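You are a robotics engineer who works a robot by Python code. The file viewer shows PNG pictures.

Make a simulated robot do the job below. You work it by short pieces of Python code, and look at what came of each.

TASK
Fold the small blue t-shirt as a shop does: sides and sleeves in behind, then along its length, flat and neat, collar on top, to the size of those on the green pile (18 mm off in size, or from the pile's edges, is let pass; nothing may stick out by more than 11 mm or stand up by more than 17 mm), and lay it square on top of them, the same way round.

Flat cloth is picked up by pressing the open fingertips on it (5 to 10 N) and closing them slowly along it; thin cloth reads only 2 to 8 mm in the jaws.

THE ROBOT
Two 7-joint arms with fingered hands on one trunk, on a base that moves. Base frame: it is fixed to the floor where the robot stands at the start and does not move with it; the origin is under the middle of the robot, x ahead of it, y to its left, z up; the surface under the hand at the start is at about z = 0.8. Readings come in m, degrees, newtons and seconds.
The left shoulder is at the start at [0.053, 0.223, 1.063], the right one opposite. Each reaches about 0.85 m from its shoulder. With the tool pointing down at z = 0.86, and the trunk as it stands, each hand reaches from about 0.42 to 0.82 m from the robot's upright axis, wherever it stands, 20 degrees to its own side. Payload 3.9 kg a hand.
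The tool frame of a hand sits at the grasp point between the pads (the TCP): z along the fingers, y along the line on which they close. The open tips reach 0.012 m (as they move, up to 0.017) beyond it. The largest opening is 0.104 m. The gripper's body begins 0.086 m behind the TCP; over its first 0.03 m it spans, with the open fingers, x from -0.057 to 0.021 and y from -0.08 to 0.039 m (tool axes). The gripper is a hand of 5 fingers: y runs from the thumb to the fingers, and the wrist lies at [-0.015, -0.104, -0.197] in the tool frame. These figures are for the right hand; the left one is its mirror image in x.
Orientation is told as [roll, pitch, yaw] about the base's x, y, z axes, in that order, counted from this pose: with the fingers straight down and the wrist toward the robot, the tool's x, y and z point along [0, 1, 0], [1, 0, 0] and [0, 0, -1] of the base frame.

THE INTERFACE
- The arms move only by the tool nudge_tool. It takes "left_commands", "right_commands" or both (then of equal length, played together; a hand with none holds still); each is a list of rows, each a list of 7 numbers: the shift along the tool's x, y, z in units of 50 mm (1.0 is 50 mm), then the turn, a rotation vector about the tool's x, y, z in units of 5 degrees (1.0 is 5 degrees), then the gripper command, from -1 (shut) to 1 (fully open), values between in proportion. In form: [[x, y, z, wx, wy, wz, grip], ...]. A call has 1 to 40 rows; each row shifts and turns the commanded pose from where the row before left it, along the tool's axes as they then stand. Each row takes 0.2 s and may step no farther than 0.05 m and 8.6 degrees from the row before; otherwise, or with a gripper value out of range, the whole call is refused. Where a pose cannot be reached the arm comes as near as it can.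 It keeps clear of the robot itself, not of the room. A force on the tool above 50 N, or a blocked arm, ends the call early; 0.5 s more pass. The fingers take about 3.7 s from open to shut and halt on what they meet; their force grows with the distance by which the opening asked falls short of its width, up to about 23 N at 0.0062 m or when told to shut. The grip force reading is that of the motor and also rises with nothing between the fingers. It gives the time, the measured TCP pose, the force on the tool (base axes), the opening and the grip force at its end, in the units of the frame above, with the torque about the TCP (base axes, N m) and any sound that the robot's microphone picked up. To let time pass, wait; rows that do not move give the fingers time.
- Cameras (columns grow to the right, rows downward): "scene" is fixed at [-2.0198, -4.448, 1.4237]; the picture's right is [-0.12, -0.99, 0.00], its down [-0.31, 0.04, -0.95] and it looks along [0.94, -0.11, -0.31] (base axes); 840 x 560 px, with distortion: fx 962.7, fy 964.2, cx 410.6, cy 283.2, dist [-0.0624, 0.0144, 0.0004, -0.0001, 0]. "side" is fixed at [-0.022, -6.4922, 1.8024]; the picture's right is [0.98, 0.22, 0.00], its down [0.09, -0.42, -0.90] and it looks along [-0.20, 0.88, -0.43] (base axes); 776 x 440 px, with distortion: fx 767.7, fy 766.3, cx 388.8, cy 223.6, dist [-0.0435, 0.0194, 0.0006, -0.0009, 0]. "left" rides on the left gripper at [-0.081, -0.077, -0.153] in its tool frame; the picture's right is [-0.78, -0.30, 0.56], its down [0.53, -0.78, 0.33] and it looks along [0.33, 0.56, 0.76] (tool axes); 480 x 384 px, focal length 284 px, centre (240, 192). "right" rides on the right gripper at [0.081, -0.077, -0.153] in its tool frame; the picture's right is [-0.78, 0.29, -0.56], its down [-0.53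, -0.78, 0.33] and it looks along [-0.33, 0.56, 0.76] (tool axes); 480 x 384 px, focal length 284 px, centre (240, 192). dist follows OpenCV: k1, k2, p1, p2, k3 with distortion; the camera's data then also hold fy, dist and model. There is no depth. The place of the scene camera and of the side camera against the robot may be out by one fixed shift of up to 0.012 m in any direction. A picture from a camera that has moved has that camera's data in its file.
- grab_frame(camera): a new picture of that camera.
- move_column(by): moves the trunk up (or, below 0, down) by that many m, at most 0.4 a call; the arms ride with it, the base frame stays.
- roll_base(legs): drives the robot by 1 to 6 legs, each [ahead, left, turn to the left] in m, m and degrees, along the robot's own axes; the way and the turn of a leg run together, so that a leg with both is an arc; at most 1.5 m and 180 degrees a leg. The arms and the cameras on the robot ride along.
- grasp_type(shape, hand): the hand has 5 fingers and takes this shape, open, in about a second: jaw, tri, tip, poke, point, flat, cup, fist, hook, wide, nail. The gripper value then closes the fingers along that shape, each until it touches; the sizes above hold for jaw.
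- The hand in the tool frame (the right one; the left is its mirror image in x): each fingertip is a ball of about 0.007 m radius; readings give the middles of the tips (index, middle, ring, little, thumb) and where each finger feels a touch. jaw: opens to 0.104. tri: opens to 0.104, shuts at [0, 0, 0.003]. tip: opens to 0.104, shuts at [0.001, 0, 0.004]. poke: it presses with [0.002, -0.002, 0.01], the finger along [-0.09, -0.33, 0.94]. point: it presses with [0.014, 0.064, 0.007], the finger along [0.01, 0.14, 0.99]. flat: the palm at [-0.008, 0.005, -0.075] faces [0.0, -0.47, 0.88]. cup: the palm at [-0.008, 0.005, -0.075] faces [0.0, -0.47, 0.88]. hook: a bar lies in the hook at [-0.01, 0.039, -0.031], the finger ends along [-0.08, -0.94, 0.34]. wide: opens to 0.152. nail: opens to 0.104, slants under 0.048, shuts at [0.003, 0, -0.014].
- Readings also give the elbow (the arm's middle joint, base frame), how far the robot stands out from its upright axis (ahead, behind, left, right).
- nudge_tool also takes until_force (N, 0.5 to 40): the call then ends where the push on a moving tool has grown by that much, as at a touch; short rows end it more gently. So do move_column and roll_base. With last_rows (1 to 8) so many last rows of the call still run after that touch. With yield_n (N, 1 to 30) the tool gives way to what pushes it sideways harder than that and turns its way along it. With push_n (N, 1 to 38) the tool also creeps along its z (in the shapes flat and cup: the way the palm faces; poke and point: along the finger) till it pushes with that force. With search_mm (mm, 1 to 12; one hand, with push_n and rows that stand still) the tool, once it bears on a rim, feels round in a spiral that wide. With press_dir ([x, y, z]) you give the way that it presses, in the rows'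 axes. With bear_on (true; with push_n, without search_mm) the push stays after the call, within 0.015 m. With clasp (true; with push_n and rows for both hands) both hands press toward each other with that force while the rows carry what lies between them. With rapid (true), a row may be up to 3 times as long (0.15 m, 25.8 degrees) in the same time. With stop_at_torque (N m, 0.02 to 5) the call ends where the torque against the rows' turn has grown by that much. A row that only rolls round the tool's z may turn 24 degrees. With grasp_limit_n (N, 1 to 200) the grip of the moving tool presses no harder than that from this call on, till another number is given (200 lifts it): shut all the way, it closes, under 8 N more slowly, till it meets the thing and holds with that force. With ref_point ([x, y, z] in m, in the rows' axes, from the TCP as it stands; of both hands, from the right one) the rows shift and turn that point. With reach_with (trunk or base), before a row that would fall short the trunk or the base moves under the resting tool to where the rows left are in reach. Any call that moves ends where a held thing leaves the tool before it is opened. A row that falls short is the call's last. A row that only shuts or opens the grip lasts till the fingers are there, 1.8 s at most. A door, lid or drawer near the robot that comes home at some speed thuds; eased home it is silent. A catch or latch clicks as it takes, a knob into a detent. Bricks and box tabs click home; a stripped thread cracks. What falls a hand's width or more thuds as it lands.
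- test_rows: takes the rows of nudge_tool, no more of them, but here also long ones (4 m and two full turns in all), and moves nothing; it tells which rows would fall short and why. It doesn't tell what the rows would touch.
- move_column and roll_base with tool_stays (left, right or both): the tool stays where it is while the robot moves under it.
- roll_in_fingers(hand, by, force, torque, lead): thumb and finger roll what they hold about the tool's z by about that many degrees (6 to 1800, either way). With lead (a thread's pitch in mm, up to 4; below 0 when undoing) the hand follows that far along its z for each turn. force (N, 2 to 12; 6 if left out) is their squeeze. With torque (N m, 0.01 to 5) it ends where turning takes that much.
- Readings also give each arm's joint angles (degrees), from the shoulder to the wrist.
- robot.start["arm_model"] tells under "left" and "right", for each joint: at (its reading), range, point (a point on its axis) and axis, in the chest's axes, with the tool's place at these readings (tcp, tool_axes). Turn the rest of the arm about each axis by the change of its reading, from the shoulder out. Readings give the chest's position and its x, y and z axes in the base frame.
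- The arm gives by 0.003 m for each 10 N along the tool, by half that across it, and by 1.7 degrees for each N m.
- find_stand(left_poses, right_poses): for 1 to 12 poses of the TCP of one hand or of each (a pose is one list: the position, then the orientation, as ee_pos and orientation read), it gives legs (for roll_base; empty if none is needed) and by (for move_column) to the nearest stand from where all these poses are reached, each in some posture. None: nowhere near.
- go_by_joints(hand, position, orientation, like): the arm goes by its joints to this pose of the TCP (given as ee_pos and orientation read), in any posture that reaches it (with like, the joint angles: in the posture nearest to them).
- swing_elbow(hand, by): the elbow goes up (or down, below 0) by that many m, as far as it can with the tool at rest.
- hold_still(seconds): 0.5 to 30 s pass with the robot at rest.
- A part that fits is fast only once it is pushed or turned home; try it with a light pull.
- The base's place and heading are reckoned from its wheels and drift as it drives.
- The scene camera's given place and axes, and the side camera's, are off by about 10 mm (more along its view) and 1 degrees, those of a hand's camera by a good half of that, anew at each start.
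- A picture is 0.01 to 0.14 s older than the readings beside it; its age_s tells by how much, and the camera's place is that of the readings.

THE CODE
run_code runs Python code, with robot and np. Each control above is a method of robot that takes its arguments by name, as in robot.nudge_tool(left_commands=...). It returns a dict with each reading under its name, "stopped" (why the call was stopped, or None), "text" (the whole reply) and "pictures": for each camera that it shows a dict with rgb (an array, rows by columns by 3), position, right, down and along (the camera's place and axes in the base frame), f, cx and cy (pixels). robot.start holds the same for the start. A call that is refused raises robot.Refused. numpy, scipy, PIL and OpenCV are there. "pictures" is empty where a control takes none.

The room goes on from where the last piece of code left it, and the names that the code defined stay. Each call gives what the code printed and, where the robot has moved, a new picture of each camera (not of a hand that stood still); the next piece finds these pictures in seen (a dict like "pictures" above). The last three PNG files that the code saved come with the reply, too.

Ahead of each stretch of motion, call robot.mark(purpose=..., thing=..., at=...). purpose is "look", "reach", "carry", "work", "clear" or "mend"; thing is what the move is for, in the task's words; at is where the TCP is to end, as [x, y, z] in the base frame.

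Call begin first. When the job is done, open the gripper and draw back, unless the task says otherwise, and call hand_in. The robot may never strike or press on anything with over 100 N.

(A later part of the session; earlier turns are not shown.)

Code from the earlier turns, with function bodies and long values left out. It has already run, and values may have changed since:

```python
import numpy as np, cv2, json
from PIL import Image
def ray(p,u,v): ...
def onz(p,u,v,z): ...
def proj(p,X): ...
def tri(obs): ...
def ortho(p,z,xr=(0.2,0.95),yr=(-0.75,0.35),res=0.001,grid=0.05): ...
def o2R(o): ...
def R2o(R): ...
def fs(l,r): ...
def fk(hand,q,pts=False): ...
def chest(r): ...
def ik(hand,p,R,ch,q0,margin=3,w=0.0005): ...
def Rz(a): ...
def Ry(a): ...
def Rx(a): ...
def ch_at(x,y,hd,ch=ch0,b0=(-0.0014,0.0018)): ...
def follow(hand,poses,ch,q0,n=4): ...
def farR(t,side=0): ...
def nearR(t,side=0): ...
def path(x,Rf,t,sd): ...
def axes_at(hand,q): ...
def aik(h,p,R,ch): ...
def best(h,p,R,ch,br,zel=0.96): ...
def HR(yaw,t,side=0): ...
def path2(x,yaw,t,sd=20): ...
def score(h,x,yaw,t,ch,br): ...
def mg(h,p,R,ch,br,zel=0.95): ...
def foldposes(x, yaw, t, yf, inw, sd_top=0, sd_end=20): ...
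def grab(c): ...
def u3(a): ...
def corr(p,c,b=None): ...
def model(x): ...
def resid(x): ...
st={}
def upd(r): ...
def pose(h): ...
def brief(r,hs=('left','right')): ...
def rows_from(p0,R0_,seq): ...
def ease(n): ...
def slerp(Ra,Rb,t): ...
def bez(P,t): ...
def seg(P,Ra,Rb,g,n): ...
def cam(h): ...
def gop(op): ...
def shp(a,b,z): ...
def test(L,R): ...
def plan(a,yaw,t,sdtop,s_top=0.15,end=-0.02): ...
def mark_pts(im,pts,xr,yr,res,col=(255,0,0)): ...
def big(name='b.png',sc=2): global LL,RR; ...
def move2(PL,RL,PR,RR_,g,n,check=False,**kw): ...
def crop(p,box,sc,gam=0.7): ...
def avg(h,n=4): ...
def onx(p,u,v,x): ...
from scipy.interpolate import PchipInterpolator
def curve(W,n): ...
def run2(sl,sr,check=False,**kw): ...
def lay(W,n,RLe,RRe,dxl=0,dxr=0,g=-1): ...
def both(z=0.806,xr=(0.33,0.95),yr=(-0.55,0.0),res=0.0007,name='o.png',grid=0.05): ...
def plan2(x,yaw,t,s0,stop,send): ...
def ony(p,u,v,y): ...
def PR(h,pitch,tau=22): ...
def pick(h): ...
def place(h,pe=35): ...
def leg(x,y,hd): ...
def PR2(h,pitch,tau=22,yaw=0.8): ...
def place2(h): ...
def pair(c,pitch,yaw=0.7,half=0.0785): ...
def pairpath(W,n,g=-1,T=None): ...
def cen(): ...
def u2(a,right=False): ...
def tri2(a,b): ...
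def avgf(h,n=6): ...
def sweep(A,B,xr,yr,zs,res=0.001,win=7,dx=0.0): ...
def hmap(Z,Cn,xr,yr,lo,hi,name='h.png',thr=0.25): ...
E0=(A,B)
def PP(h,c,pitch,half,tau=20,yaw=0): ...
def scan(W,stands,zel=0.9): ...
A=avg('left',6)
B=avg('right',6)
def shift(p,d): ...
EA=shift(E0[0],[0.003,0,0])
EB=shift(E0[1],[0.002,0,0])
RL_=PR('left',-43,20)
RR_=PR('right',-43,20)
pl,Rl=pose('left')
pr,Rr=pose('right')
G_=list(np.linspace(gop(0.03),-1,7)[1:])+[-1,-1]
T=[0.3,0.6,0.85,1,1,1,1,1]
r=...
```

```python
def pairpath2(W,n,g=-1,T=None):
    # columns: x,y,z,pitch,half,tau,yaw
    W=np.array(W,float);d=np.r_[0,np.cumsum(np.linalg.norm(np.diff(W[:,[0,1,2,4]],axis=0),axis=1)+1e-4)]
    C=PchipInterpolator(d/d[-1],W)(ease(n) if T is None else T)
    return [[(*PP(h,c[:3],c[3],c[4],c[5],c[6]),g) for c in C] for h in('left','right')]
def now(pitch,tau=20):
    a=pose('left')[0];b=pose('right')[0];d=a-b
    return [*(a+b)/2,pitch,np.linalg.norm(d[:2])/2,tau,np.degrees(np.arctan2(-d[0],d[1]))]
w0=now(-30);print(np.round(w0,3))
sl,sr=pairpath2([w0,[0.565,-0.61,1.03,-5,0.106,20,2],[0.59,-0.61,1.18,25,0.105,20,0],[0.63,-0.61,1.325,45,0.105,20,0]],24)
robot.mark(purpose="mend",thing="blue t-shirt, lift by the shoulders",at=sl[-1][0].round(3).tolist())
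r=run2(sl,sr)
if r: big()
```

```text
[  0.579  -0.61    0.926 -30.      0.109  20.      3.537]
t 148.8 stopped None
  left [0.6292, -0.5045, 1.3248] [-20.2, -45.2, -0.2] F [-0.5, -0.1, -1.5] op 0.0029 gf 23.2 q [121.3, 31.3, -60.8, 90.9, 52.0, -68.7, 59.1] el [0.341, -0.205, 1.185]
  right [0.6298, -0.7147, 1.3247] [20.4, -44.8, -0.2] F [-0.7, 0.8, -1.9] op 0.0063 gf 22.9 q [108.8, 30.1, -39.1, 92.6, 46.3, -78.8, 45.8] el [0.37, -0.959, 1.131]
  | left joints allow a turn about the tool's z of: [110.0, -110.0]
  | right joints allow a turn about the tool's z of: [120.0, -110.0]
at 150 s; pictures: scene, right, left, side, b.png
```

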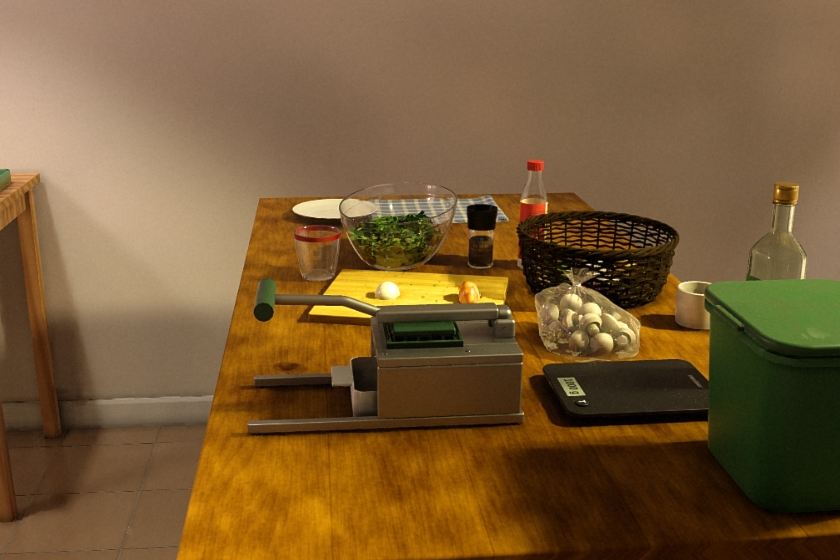

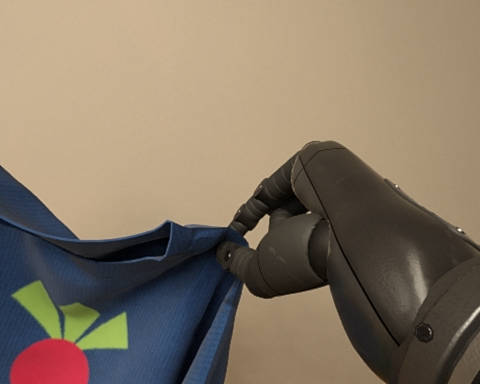

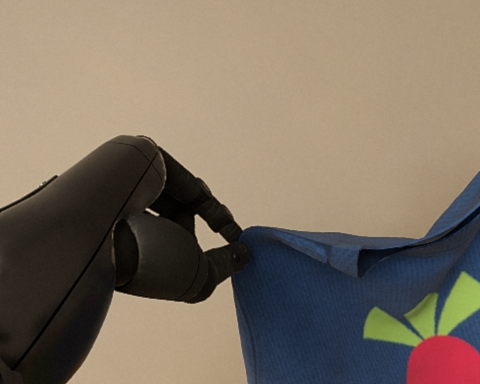

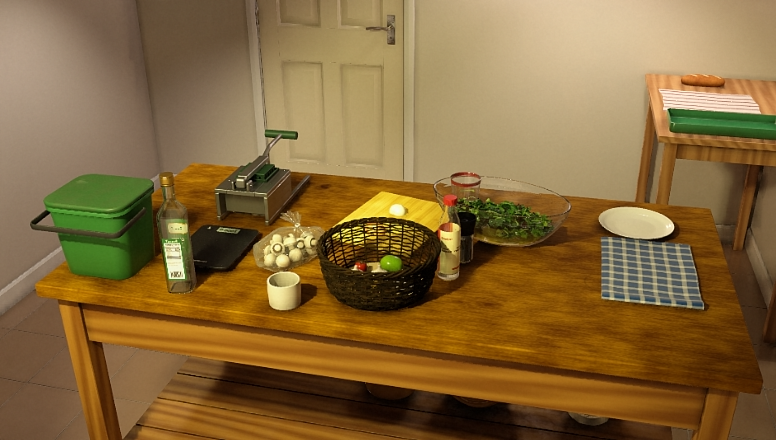

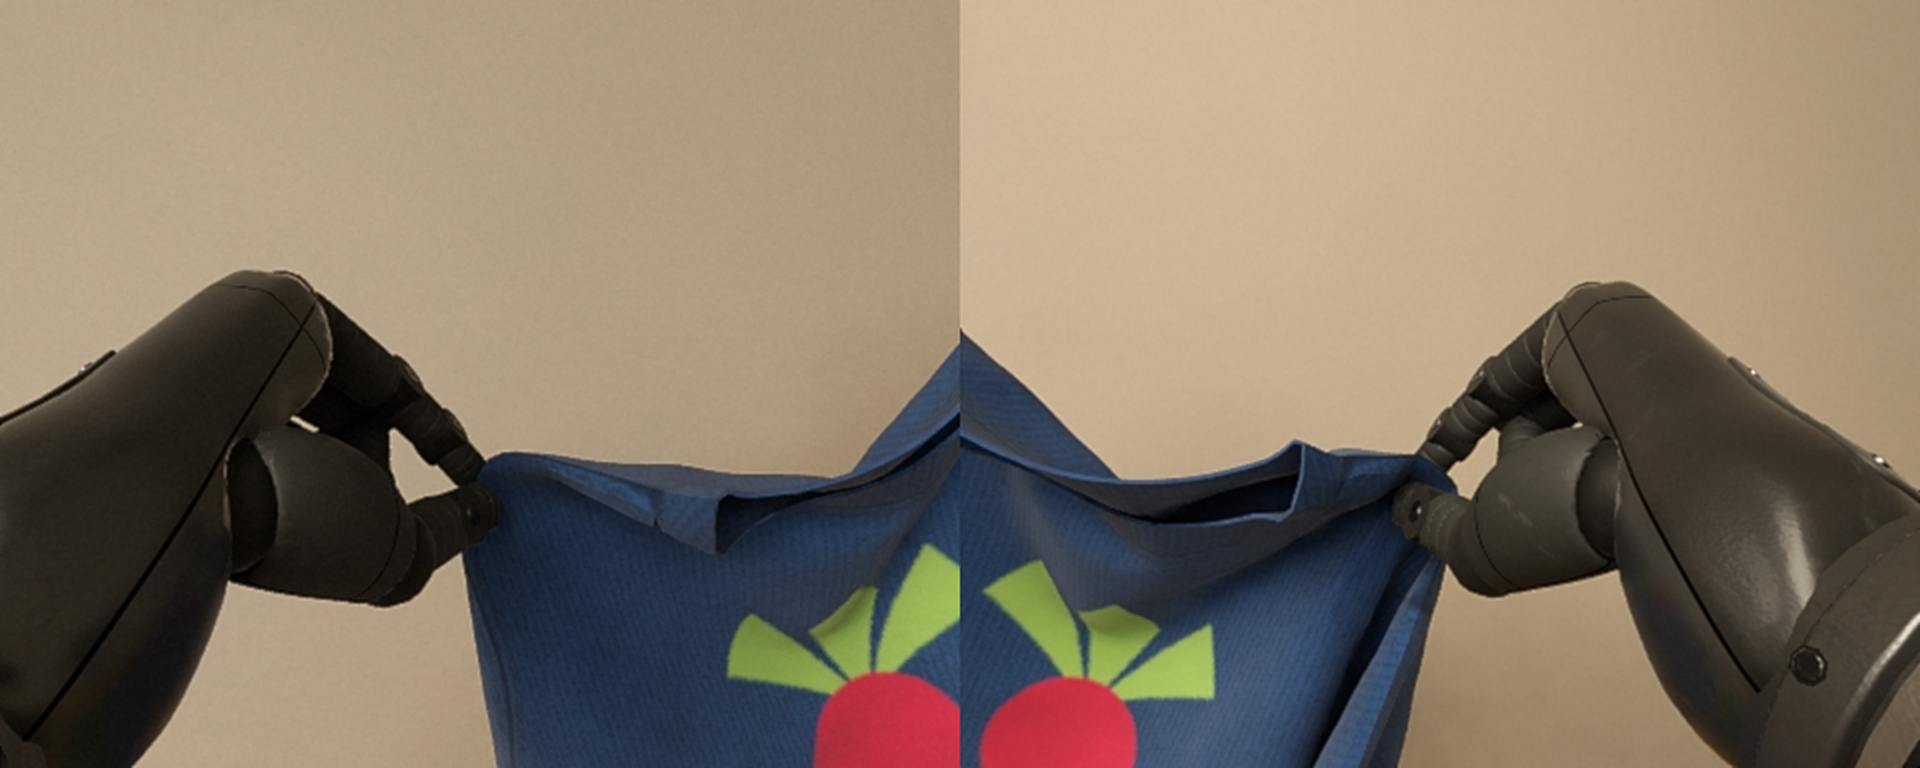

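```python
robot.mark(purpose="mend",thing="blue t-shirt, carry to the free table",at=[0.63,-0.15,1.325])
r=robot.roll_base(legs=[leg(0.05,-0.225,0.0)]);brief(r);print(r['robot x, y, heading'])
w0=now(45);print(np.round(w0,3))
for pit,x,z in [(5,0.56,1.29),(10,0.58,1.29),(15,0.6,1.29),(20,0.62,1.29)]:
    sl,sr=pairpath2([w0,[x,w0[1],z,pit,0.117,20,0]],10)
    t=test(sl,sr);print(pit,t)
```

```text
t 153.6 stopped None
  left [0.6504, -0.1543, 1.3238] [-20.2, -45.1, -0.7] F [-0.7, -0.3, -1.3] op 0.0029 gf 23.2 q [121.3, 31.3, -60.9, 90.9, 52.0, -68.7, 59.1] el [0.365, 0.147, 1.185]
  right [0.6484, -0.3647, 1.3243] [20.3, -44.9, -0.8] F [-0.7, 1.1, -2.1] op 0.0063 gf 23.2 q [108.7, 30.1, -39.1, 92.7, 46.2, -78.8, 45.8] el [0.386, -0.608, 1.13]
[0.0524, -0.229, 0.2]
[ 0.649 -0.26   1.324 45.     0.105 20.    -0.545]
5 every row is in reach
10 every row is in reach
15 every row is in reach
20 every row is in reach
at 155 s; pictures: scene, right, left, side
```

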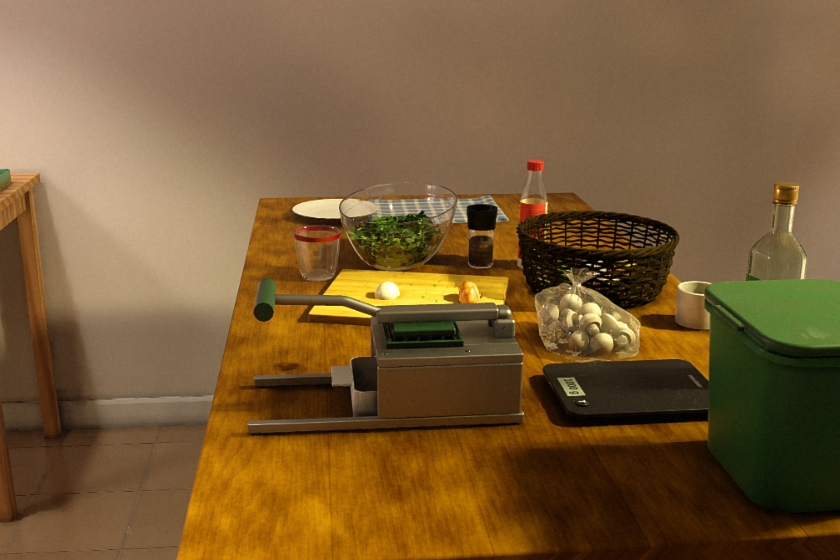

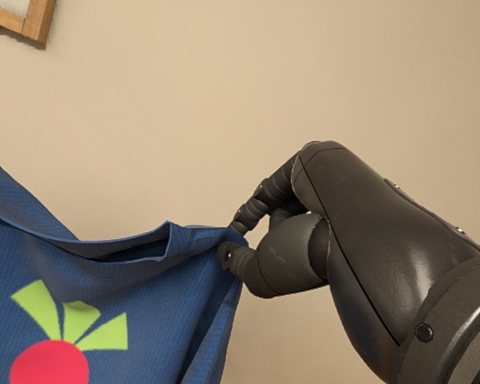

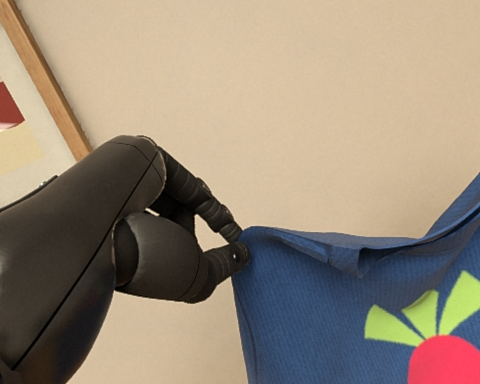

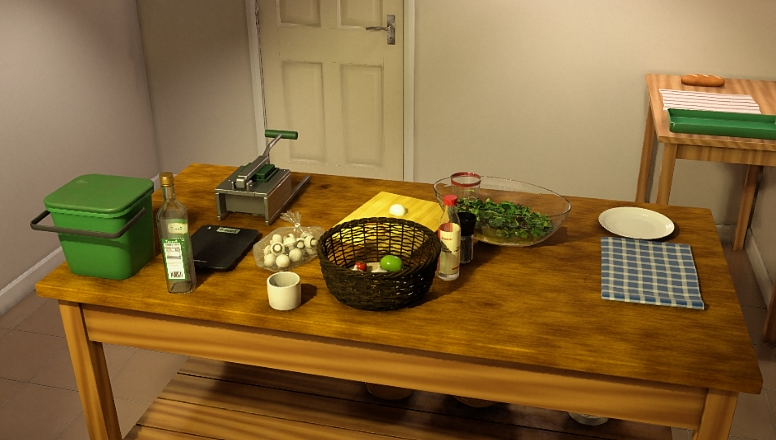

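```python
big()
print(st.keys())
```

```text
dict_keys(['stopped', 'clock', 'left_ee_pos', 'left_orientation', 'left_contact_force', 'left_wrist_torque', 'left_opening', 'left_gripper_force', 'left_shape', 'left_fingertips', 'left_joint angles', 'left_elbow', 'right_ee_pos', 'right_orientation', 'right_contact_force', 'right_wrist_torque', 'right_opening', 'right_gripper_force', 'right_shape', 'right_fingertips', 'right_joint angles', 'right_elbow', 'trunk travel left (down, up)', 'robot x, y, heading', 'stands out', 'chest position', 'chest axes', "left joints allow a turn about the tool's z of", "right joints allow a turn about the tool's z of", 'stopped in row 6 (left hand)', 'left_mean force', 'left_touch', 'right_mean force', 'right_touch'])
at 158 s; pictures: b.png
```

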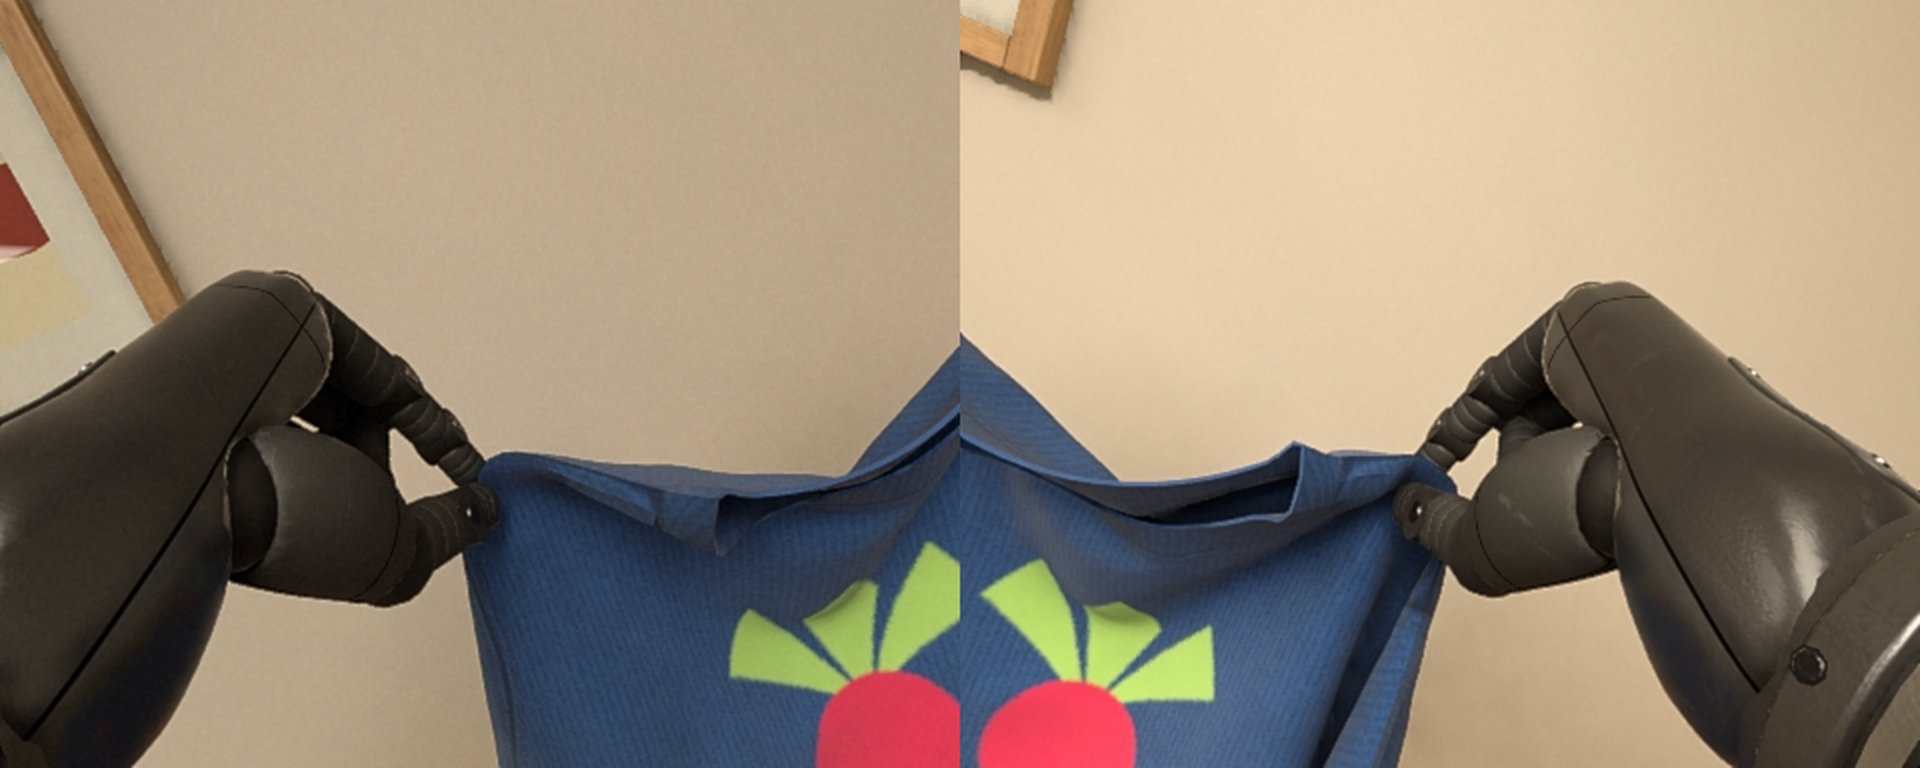

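```python
w0=now(45); print(np.round(w0,3))
robot.mark(purpose='mend',thing='blue t-shirt',at=[0.58,-0.143,1.30])
sl,sr=pairpath2([w0,[0.60,w0[1],1.31,8,0.116,20,0]],10); r=run2(sl,sr); big()
```

```text
[ 0.649 -0.26   1.324 45.     0.105 20.    -0.545]
t 161.1 stopped None
  left [0.5995, -0.1438, 1.3101] [-19.9, -8.1, 0.3] F [0.7, -0.4, -1.2] op 0.0029 gf 22.8 q [130.9, 21.2, -57.9, 65.3, 78.0, -97.7, 51.6] el [0.359, 0.095, 1.24]
  right [0.5998, -0.3767, 1.3106] [20.2, -8.2, -0.2] F [0.0, 0.1, -1.6] op 0.0063 gf 22.8 q [124.4, 23.4, -43.1, 66.4, 68.7, -105.7, 44.5] el [0.372, -0.572, 1.211]
  | left joints allow a turn about the tool's z of: [80.0, -60.0]
  | right joints allow a turn about the tool's z of: [60.0, -80.0]
at 162 s; pictures: scene, right, left, side, b.png
```

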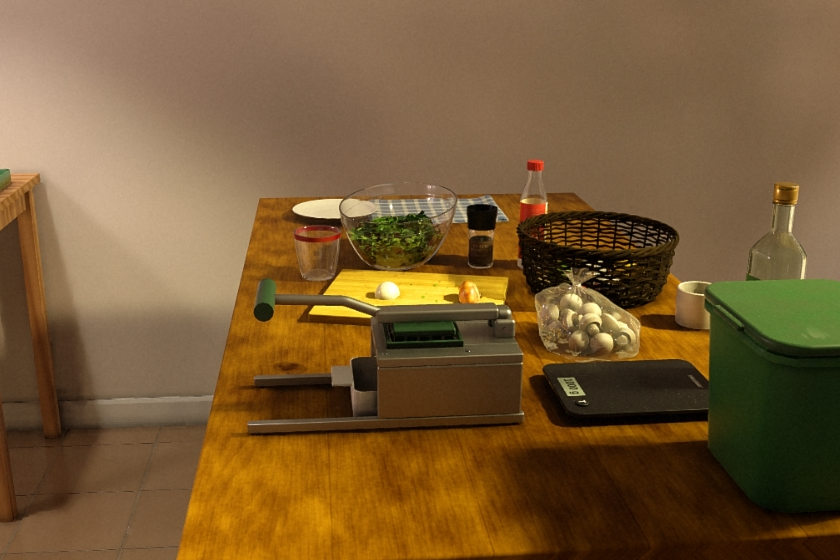

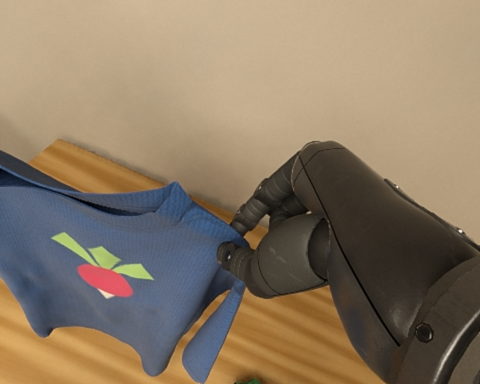

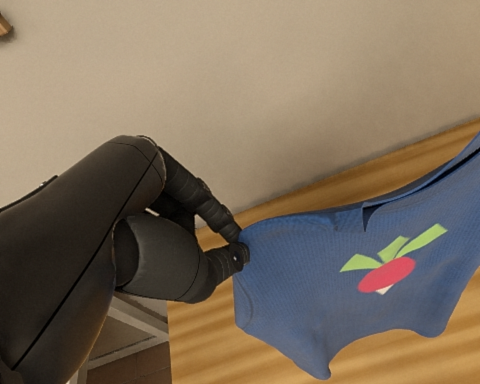

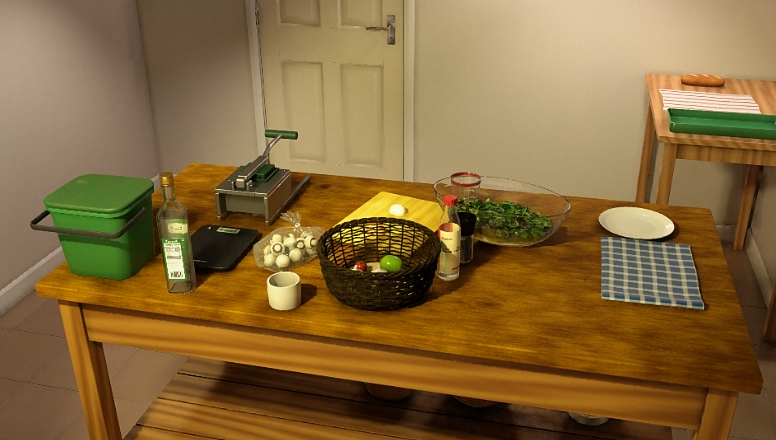

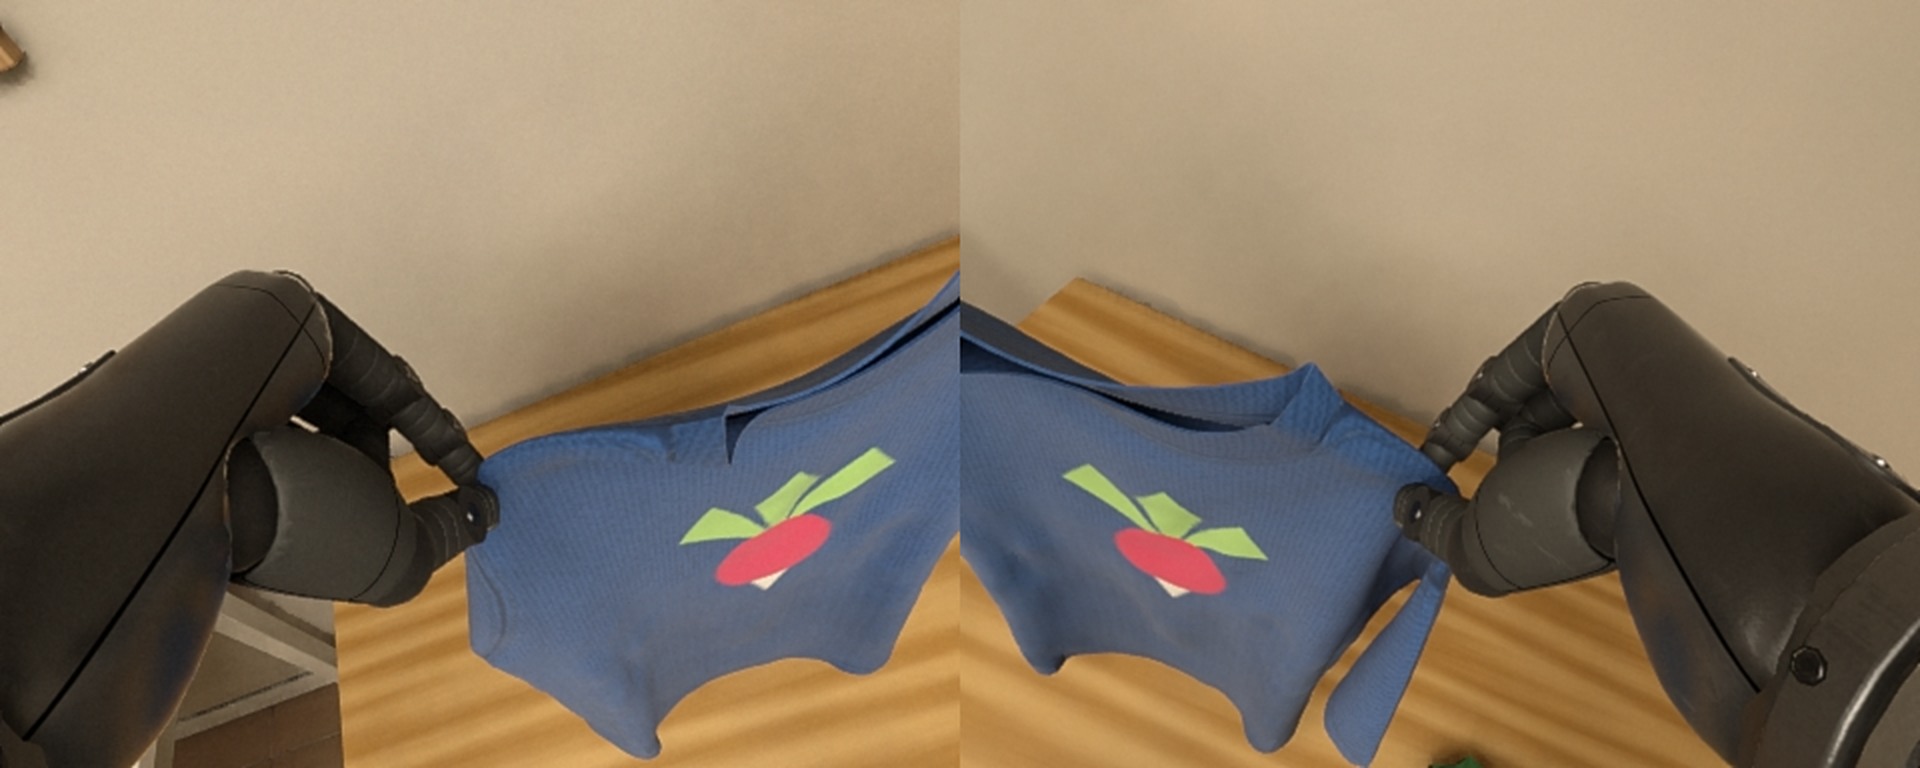

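```python
print(tri2((655,755),(1050,672)) , tri2((860,672),(1268,750)))
y0=-0.26
W=[[0.87,y0,1.30,60,0.116],[0.86,y0,1.26,58,0.116],[0.80,y0,1.22,55,0.116],[0.72,y0,1.16,50,0.116],[0.66,y0,1.10,45,0.116],[0.58,y0,1.02,40,0.116],[0.5,y0,0.94,35,0.116],[0.42,y0,0.86,28,0.116],[0.375,y0,0.82,25,0.116]]
scan(W,[(0.052,-0.229),(-0.05,-0.24),(-0.13,-0.26)])
```

```text
(array([ 0.5671, -0.1616,  0.8609]), np.float64(0.0022)) (array([ 0.5757, -0.3628,  0.8183]), np.float64(0.0012))
0.052 -0.229 [[37, 42, 53, 43, 27, 10, -1, -1, -1], [39, 48, 59, 42, 27, 9, -1, -1, -1]]
-0.05 -0.24 [[-1, -1, 31, 53, 51, 31, 15, 5, 1], [-1, -1, 32, 57, 51, 30, 15, 4, -1]]
-0.13 -0.26 [[-1, -1, -1, 38, 53, 50, 32, 20, 14], [-1, -1, -1, 38, 53, 50, 32, 20, 14]]
at 162 s; pictures: none, as the robot has not moved
```

```python
W=[[0.90,y0,1.31,65,0.116],[0.91,y0,1.30,65,0.116],[0.92,y0,1.29,70,0.116],[0.90,y0,1.27,62,0.116],[0.88,y0,1.25,60,0.116]]
scan(W,[(0.052,-0.229)])
w0=now(8)
Wa=[w0,[0.76,y0,1.33,40,0.117,20,0],[0.90,y0,1.315,65,0.117,20,0]]
sl,sr=pairpath2(Wa,16); run2(sl,sr,check=True)
print(st['stands out'])
```

```text
0.052 -0.229 [[-1, -1, -1, 26, 39], [15, -1, -1, 28, 44]]
left hand would fall short: row 16 (row 16: the arm is stretched; short by 0.007 m and 1.0 degrees; no clear posture reaches the last pose from here; it does with the base 0.1 m ahead and 0.0 to the left; with reach_with the robot looks for a place from which the rows are in reach)
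right hand would fall short: row 16 (row 16: the arm is stretched; short by 0.003 m and 1.0 degrees; the last pose is in reach with the trunk moved by 0.05 m; with reach_with the robot looks for a place from which the rows are in reach)
[0.58, 0.42, 0.41, 0.42]
at 162 s; pictures: scene, side
```

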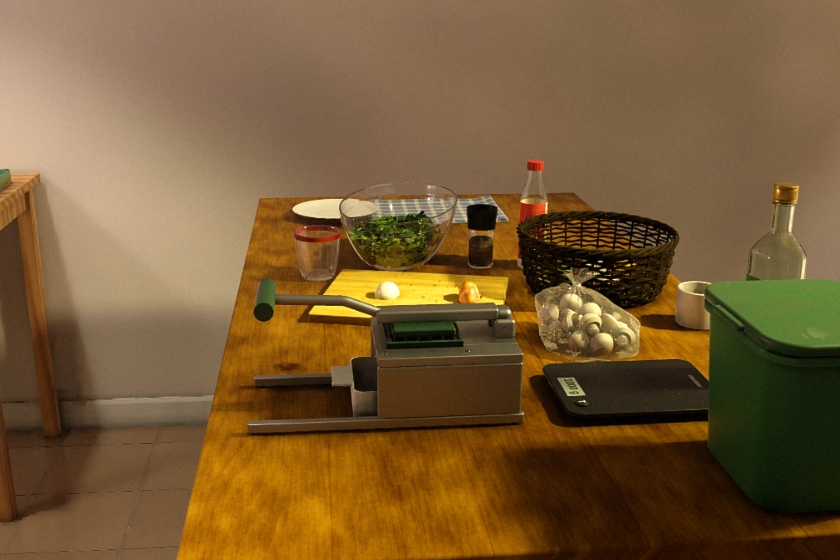

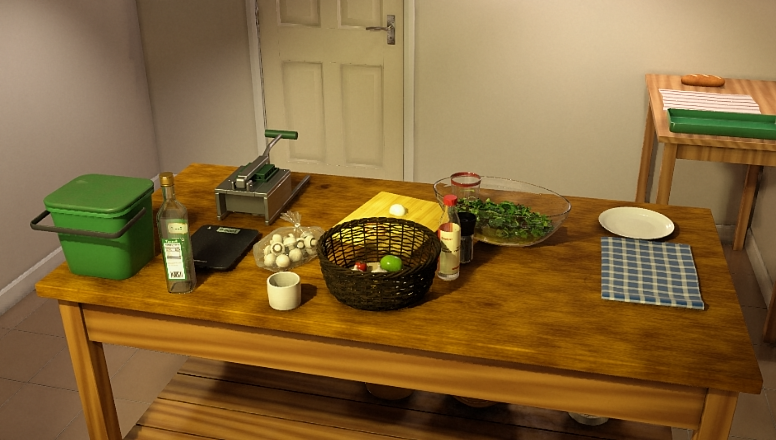

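```python
y0=-0.205
w0=now(8)
Wa=[w0,[0.75,-0.23,1.325,38,0.117,20,0],[0.882,y0,1.305,62,0.117,20,0]]
robot.mark(purpose='mend',thing='blue t-shirt',at=[0.70,y0+0.117,1.135])
sl,sr=pairpath2(Wa,16)
Wb=[Wa[-1],[0.872,y0,1.277,61,0.117,20,0],[0.83,y0,1.243,57,0.117,20,0],[0.70,y0,1.135,42,0.117,20,0]]
sl2,sr2=pairpath2(Wb,18)
r=run2(sl+[sl[-1]]*3+sl2,sr+[sr[-1]]*3+sr2); big()
```

```text
t 169.6 stopped None
  left [0.7002, -0.088, 1.1351] [-19.9, -41.7, -0.4] F [-0.1, 0.1, -1.6] op 0.0023 gf 22.6 q [91.0, 43.3, -53.7, 103.8, 39.3, -57.6, 58.2] el [0.35, 0.205, 1.044]
  right [0.6991, -0.321, 1.1338] [19.9, -41.7, 0.1] F [-0.5, 0.9, -2.2] op 0.0063 gf 23.6 q [84.2, 30.4, -43.8, 103.6, 30.0, -67.7, 54.3] el [0.387, -0.608, 1.007]
  | left joints allow a turn about the tool's z of: [190.0, -140.0]
  | right joints allow a turn about the tool's z of: [70.0, -190.0]
at 171 s; pictures: scene, right, left, side, b.png
```

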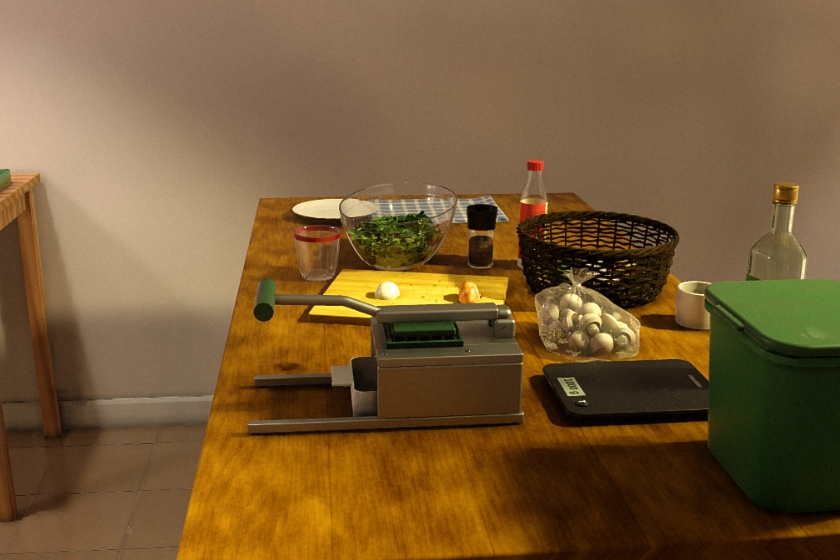

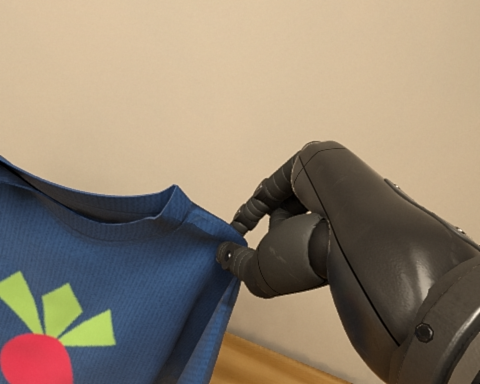

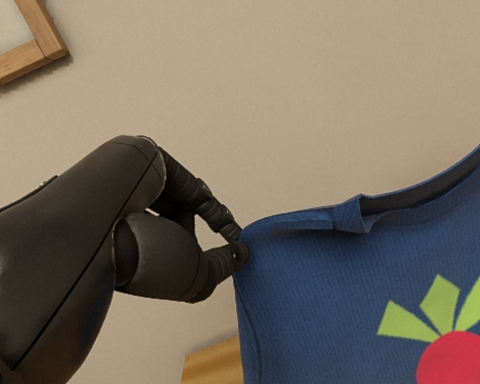

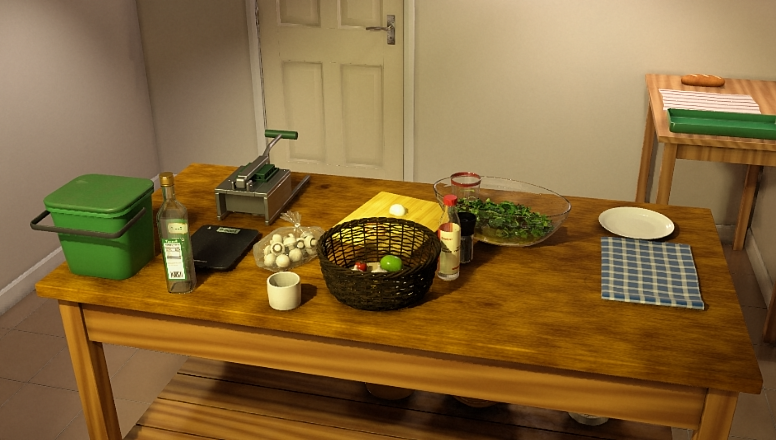

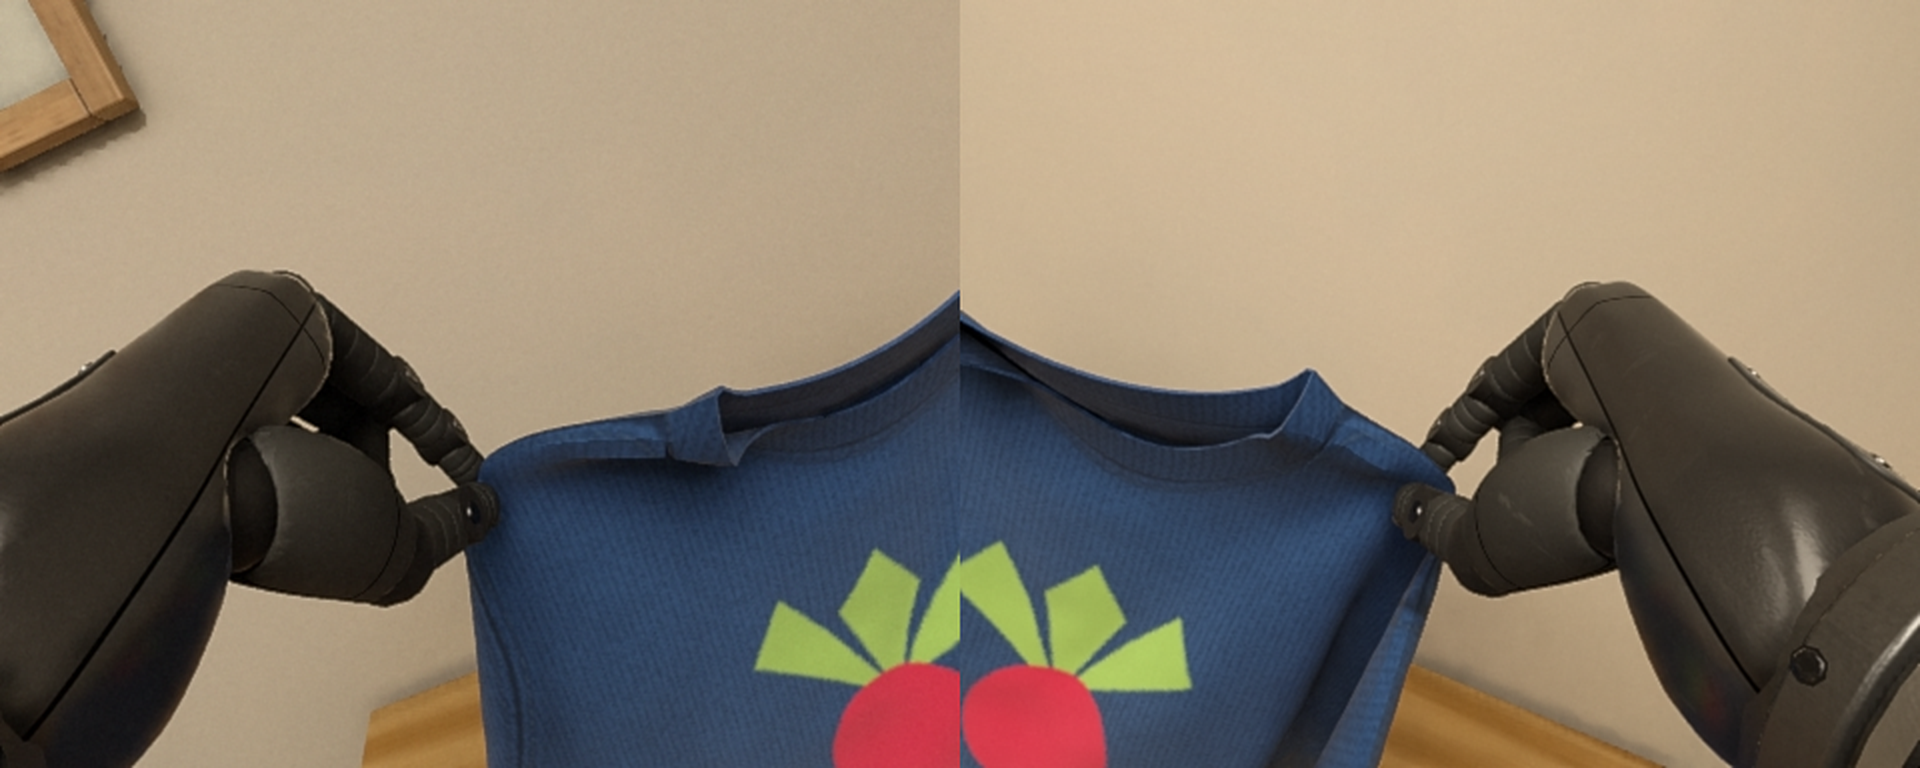

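```python
robot.mark(purpose='mend',thing='blue t-shirt',at=[0.52,y0+0.117,0.985])
r=robot.roll_base(legs=[leg(-0.135,y0,0)],tool_stays='both'); brief(r); print(st['robot x, y, heading'])
w0=now(41.7)
Wb=[w0,[0.62,y0,1.07,30,0.117,20,0],[0.525,y0,0.985,20,0.117,20,0]]
sl,sr=pairpath2(Wb,16); r=run2(sl,sr); big()
```

```text
t 175.7 stopped None
  left [0.703, -0.087, 1.1353] [-20.0, -42.1, 0.1] F [-0.5, -0.2, -1.5] op 0.0023 gf 22.9 q [100.8, 16.1, -57.8, 44.2, 52.8, -33.3, 27.7] el [0.236, 0.09, 1.087]
  right [0.7029, -0.3198, 1.1332] [19.9, -41.6, 0.6] F [-0.8, 0.9, -2.2] op 0.0063 gf 23.0 q [97.5, 12.7, -46.0, 43.6, 46.2, -37.1, 22.4] el [0.241, -0.489, 1.072]
[-0.135, -0.206, 0.0]
t 180.3 stopped None
  left [0.5242, -0.0881, 0.985] [-19.8, -20.2, 0.1] F [0.2, -0.4, -1.5] op 0.0021 gf 22.8 q [83.8, 38.6, -59.0, 97.1, 46.0, -62.3, 58.5] el [0.178, 0.206, 1.007]
  right [0.5247, -0.3214, 0.985] [20.2, -20.0, -0.1] F [-0.2, 0.0, -1.4] op 0.0063 gf 23.7 q [75.7, 32.8, -46.2, 96.9, 41.3, -68.9, 51.9] el [0.185, -0.596, 0.968]
  | left joints allow a turn about the tool's z of: [120.0, -140.0]
  | right joints allow a turn about the tool's z of: [140.0, -130.0]
at 180 s; pictures: scene, right, left, side, b.png
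```

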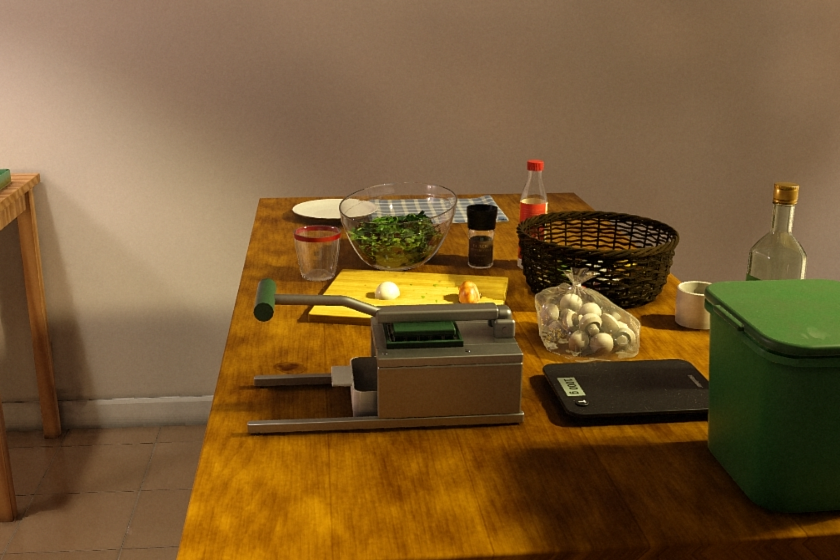

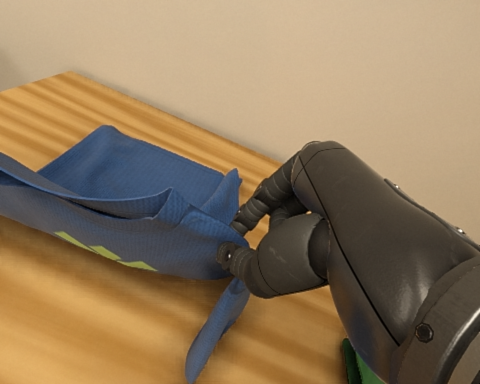

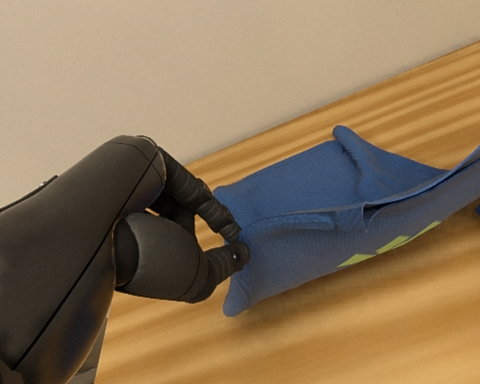

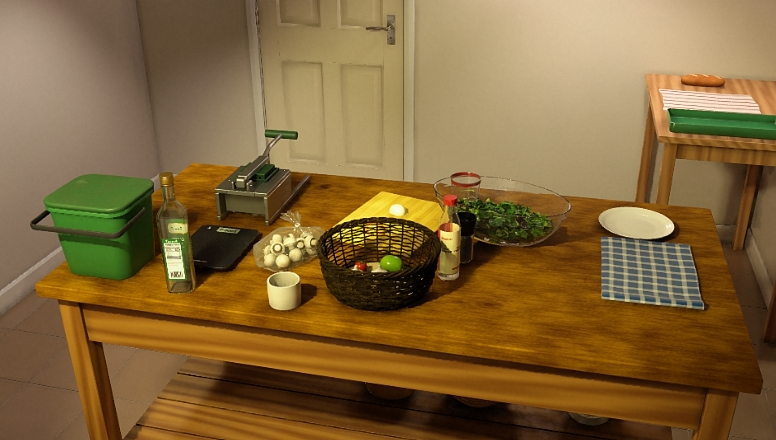

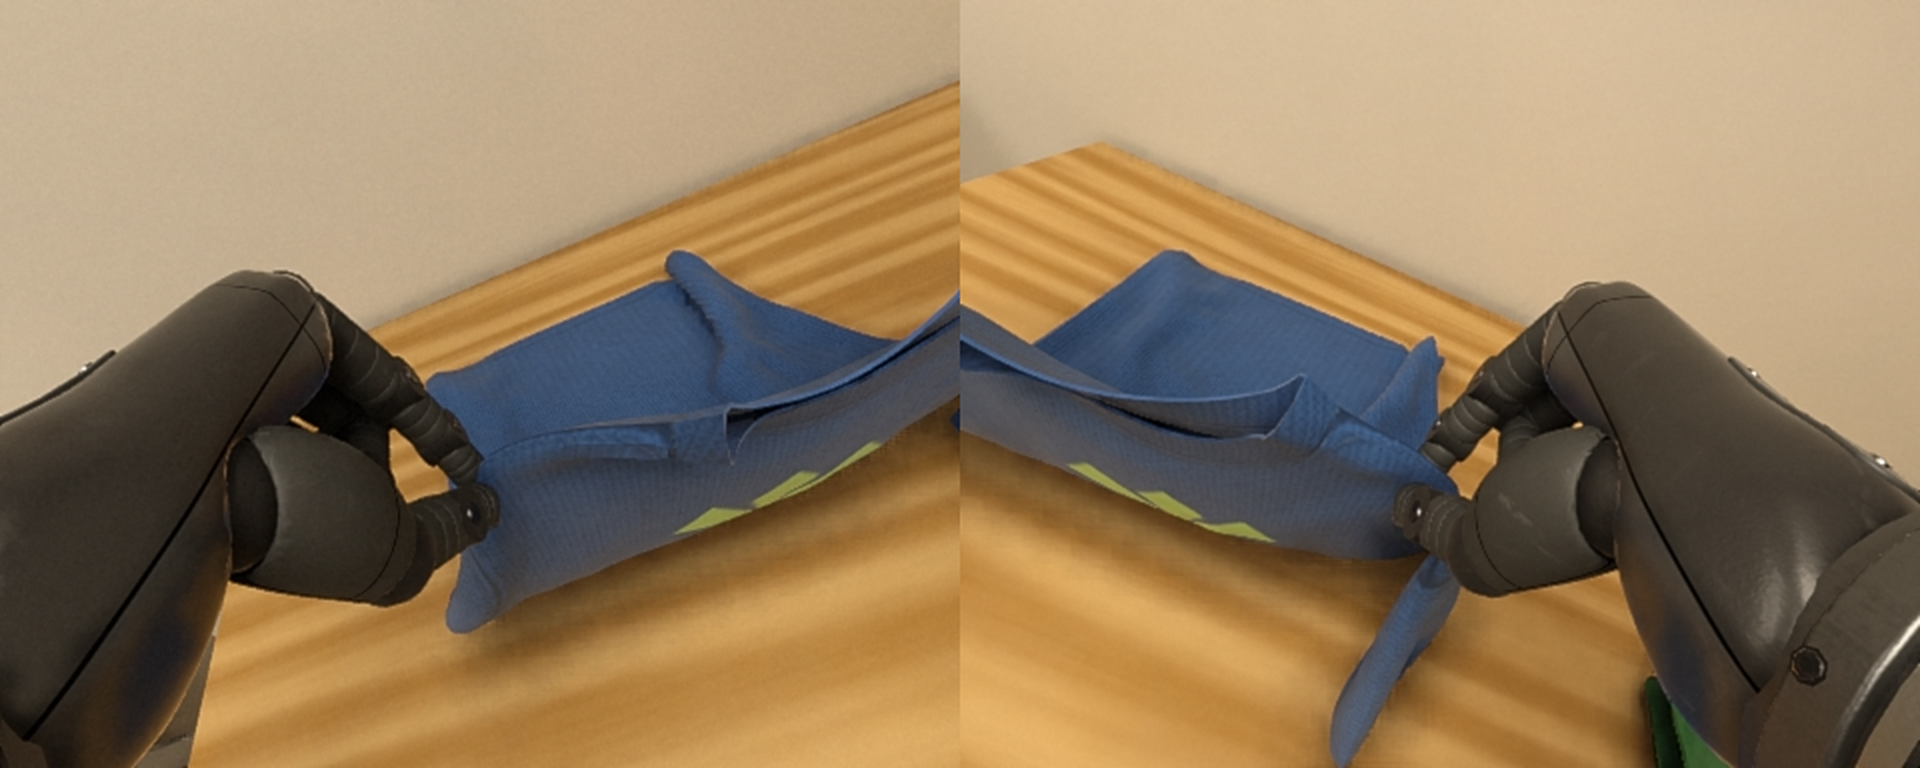

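```python
both(0.803,(0.35,1.0),(-0.5,0.1),0.0008)
print(tri2((678,252),(1428,340)))
for u in [(1345,765),(1335,740),(1450,600),(1440,560)]:
    print(u,[onz(RR,*u2(u,True),z).round(3) for z in (0.82,0.85,0.88,0.92)])
for u in [(460,630)]:
    print(u,[onz(LL,*u2(u),z).round(3) for z in (0.80,0.82,0.85,0.88,0.92)])
```

```text
(array([ 0.8374, -0.2978,  0.8436]), np.float64(0.0004))
(1345, 765) [array([ 0.5  , -0.339,  0.82 ]), array([ 0.489, -0.335,  0.85 ]), array([ 0.479, -0.331,  0.88 ]), array([ 0.465, -0.325,  0.92 ])]
(1335, 740) [array([ 0.509, -0.331,  0.82 ]), array([ 0.497, -0.328,  0.85 ]), array([ 0.486, -0.324,  0.88 ]), array([ 0.47, -0.32,  0.92])]
(1450, 600) [array([ 0.605, -0.373,  0.82 ]), array([ 0.584, -0.366,  0.85 ]), array([ 0.563, -0.358,  0.88 ]), array([ 0.535, -0.348,  0.92 ])]
(1440, 560) [array([ 0.631, -0.361,  0.82 ]), array([ 0.607, -0.355,  0.85 ]), array([ 0.584, -0.349,  0.88 ]), array([ 0.552, -0.34 ,  0.92 ])]
(460, 630) [array([ 0.597, -0.027,  0.8  ]), array([ 0.585, -0.033,  0.82 ]), array([ 0.566, -0.041,  0.85 ]), array([ 0.546, -0.05 ,  0.88 ]), array([ 0.521, -0.061,  0.92 ])]
at 180 s; pictures: o.png
```

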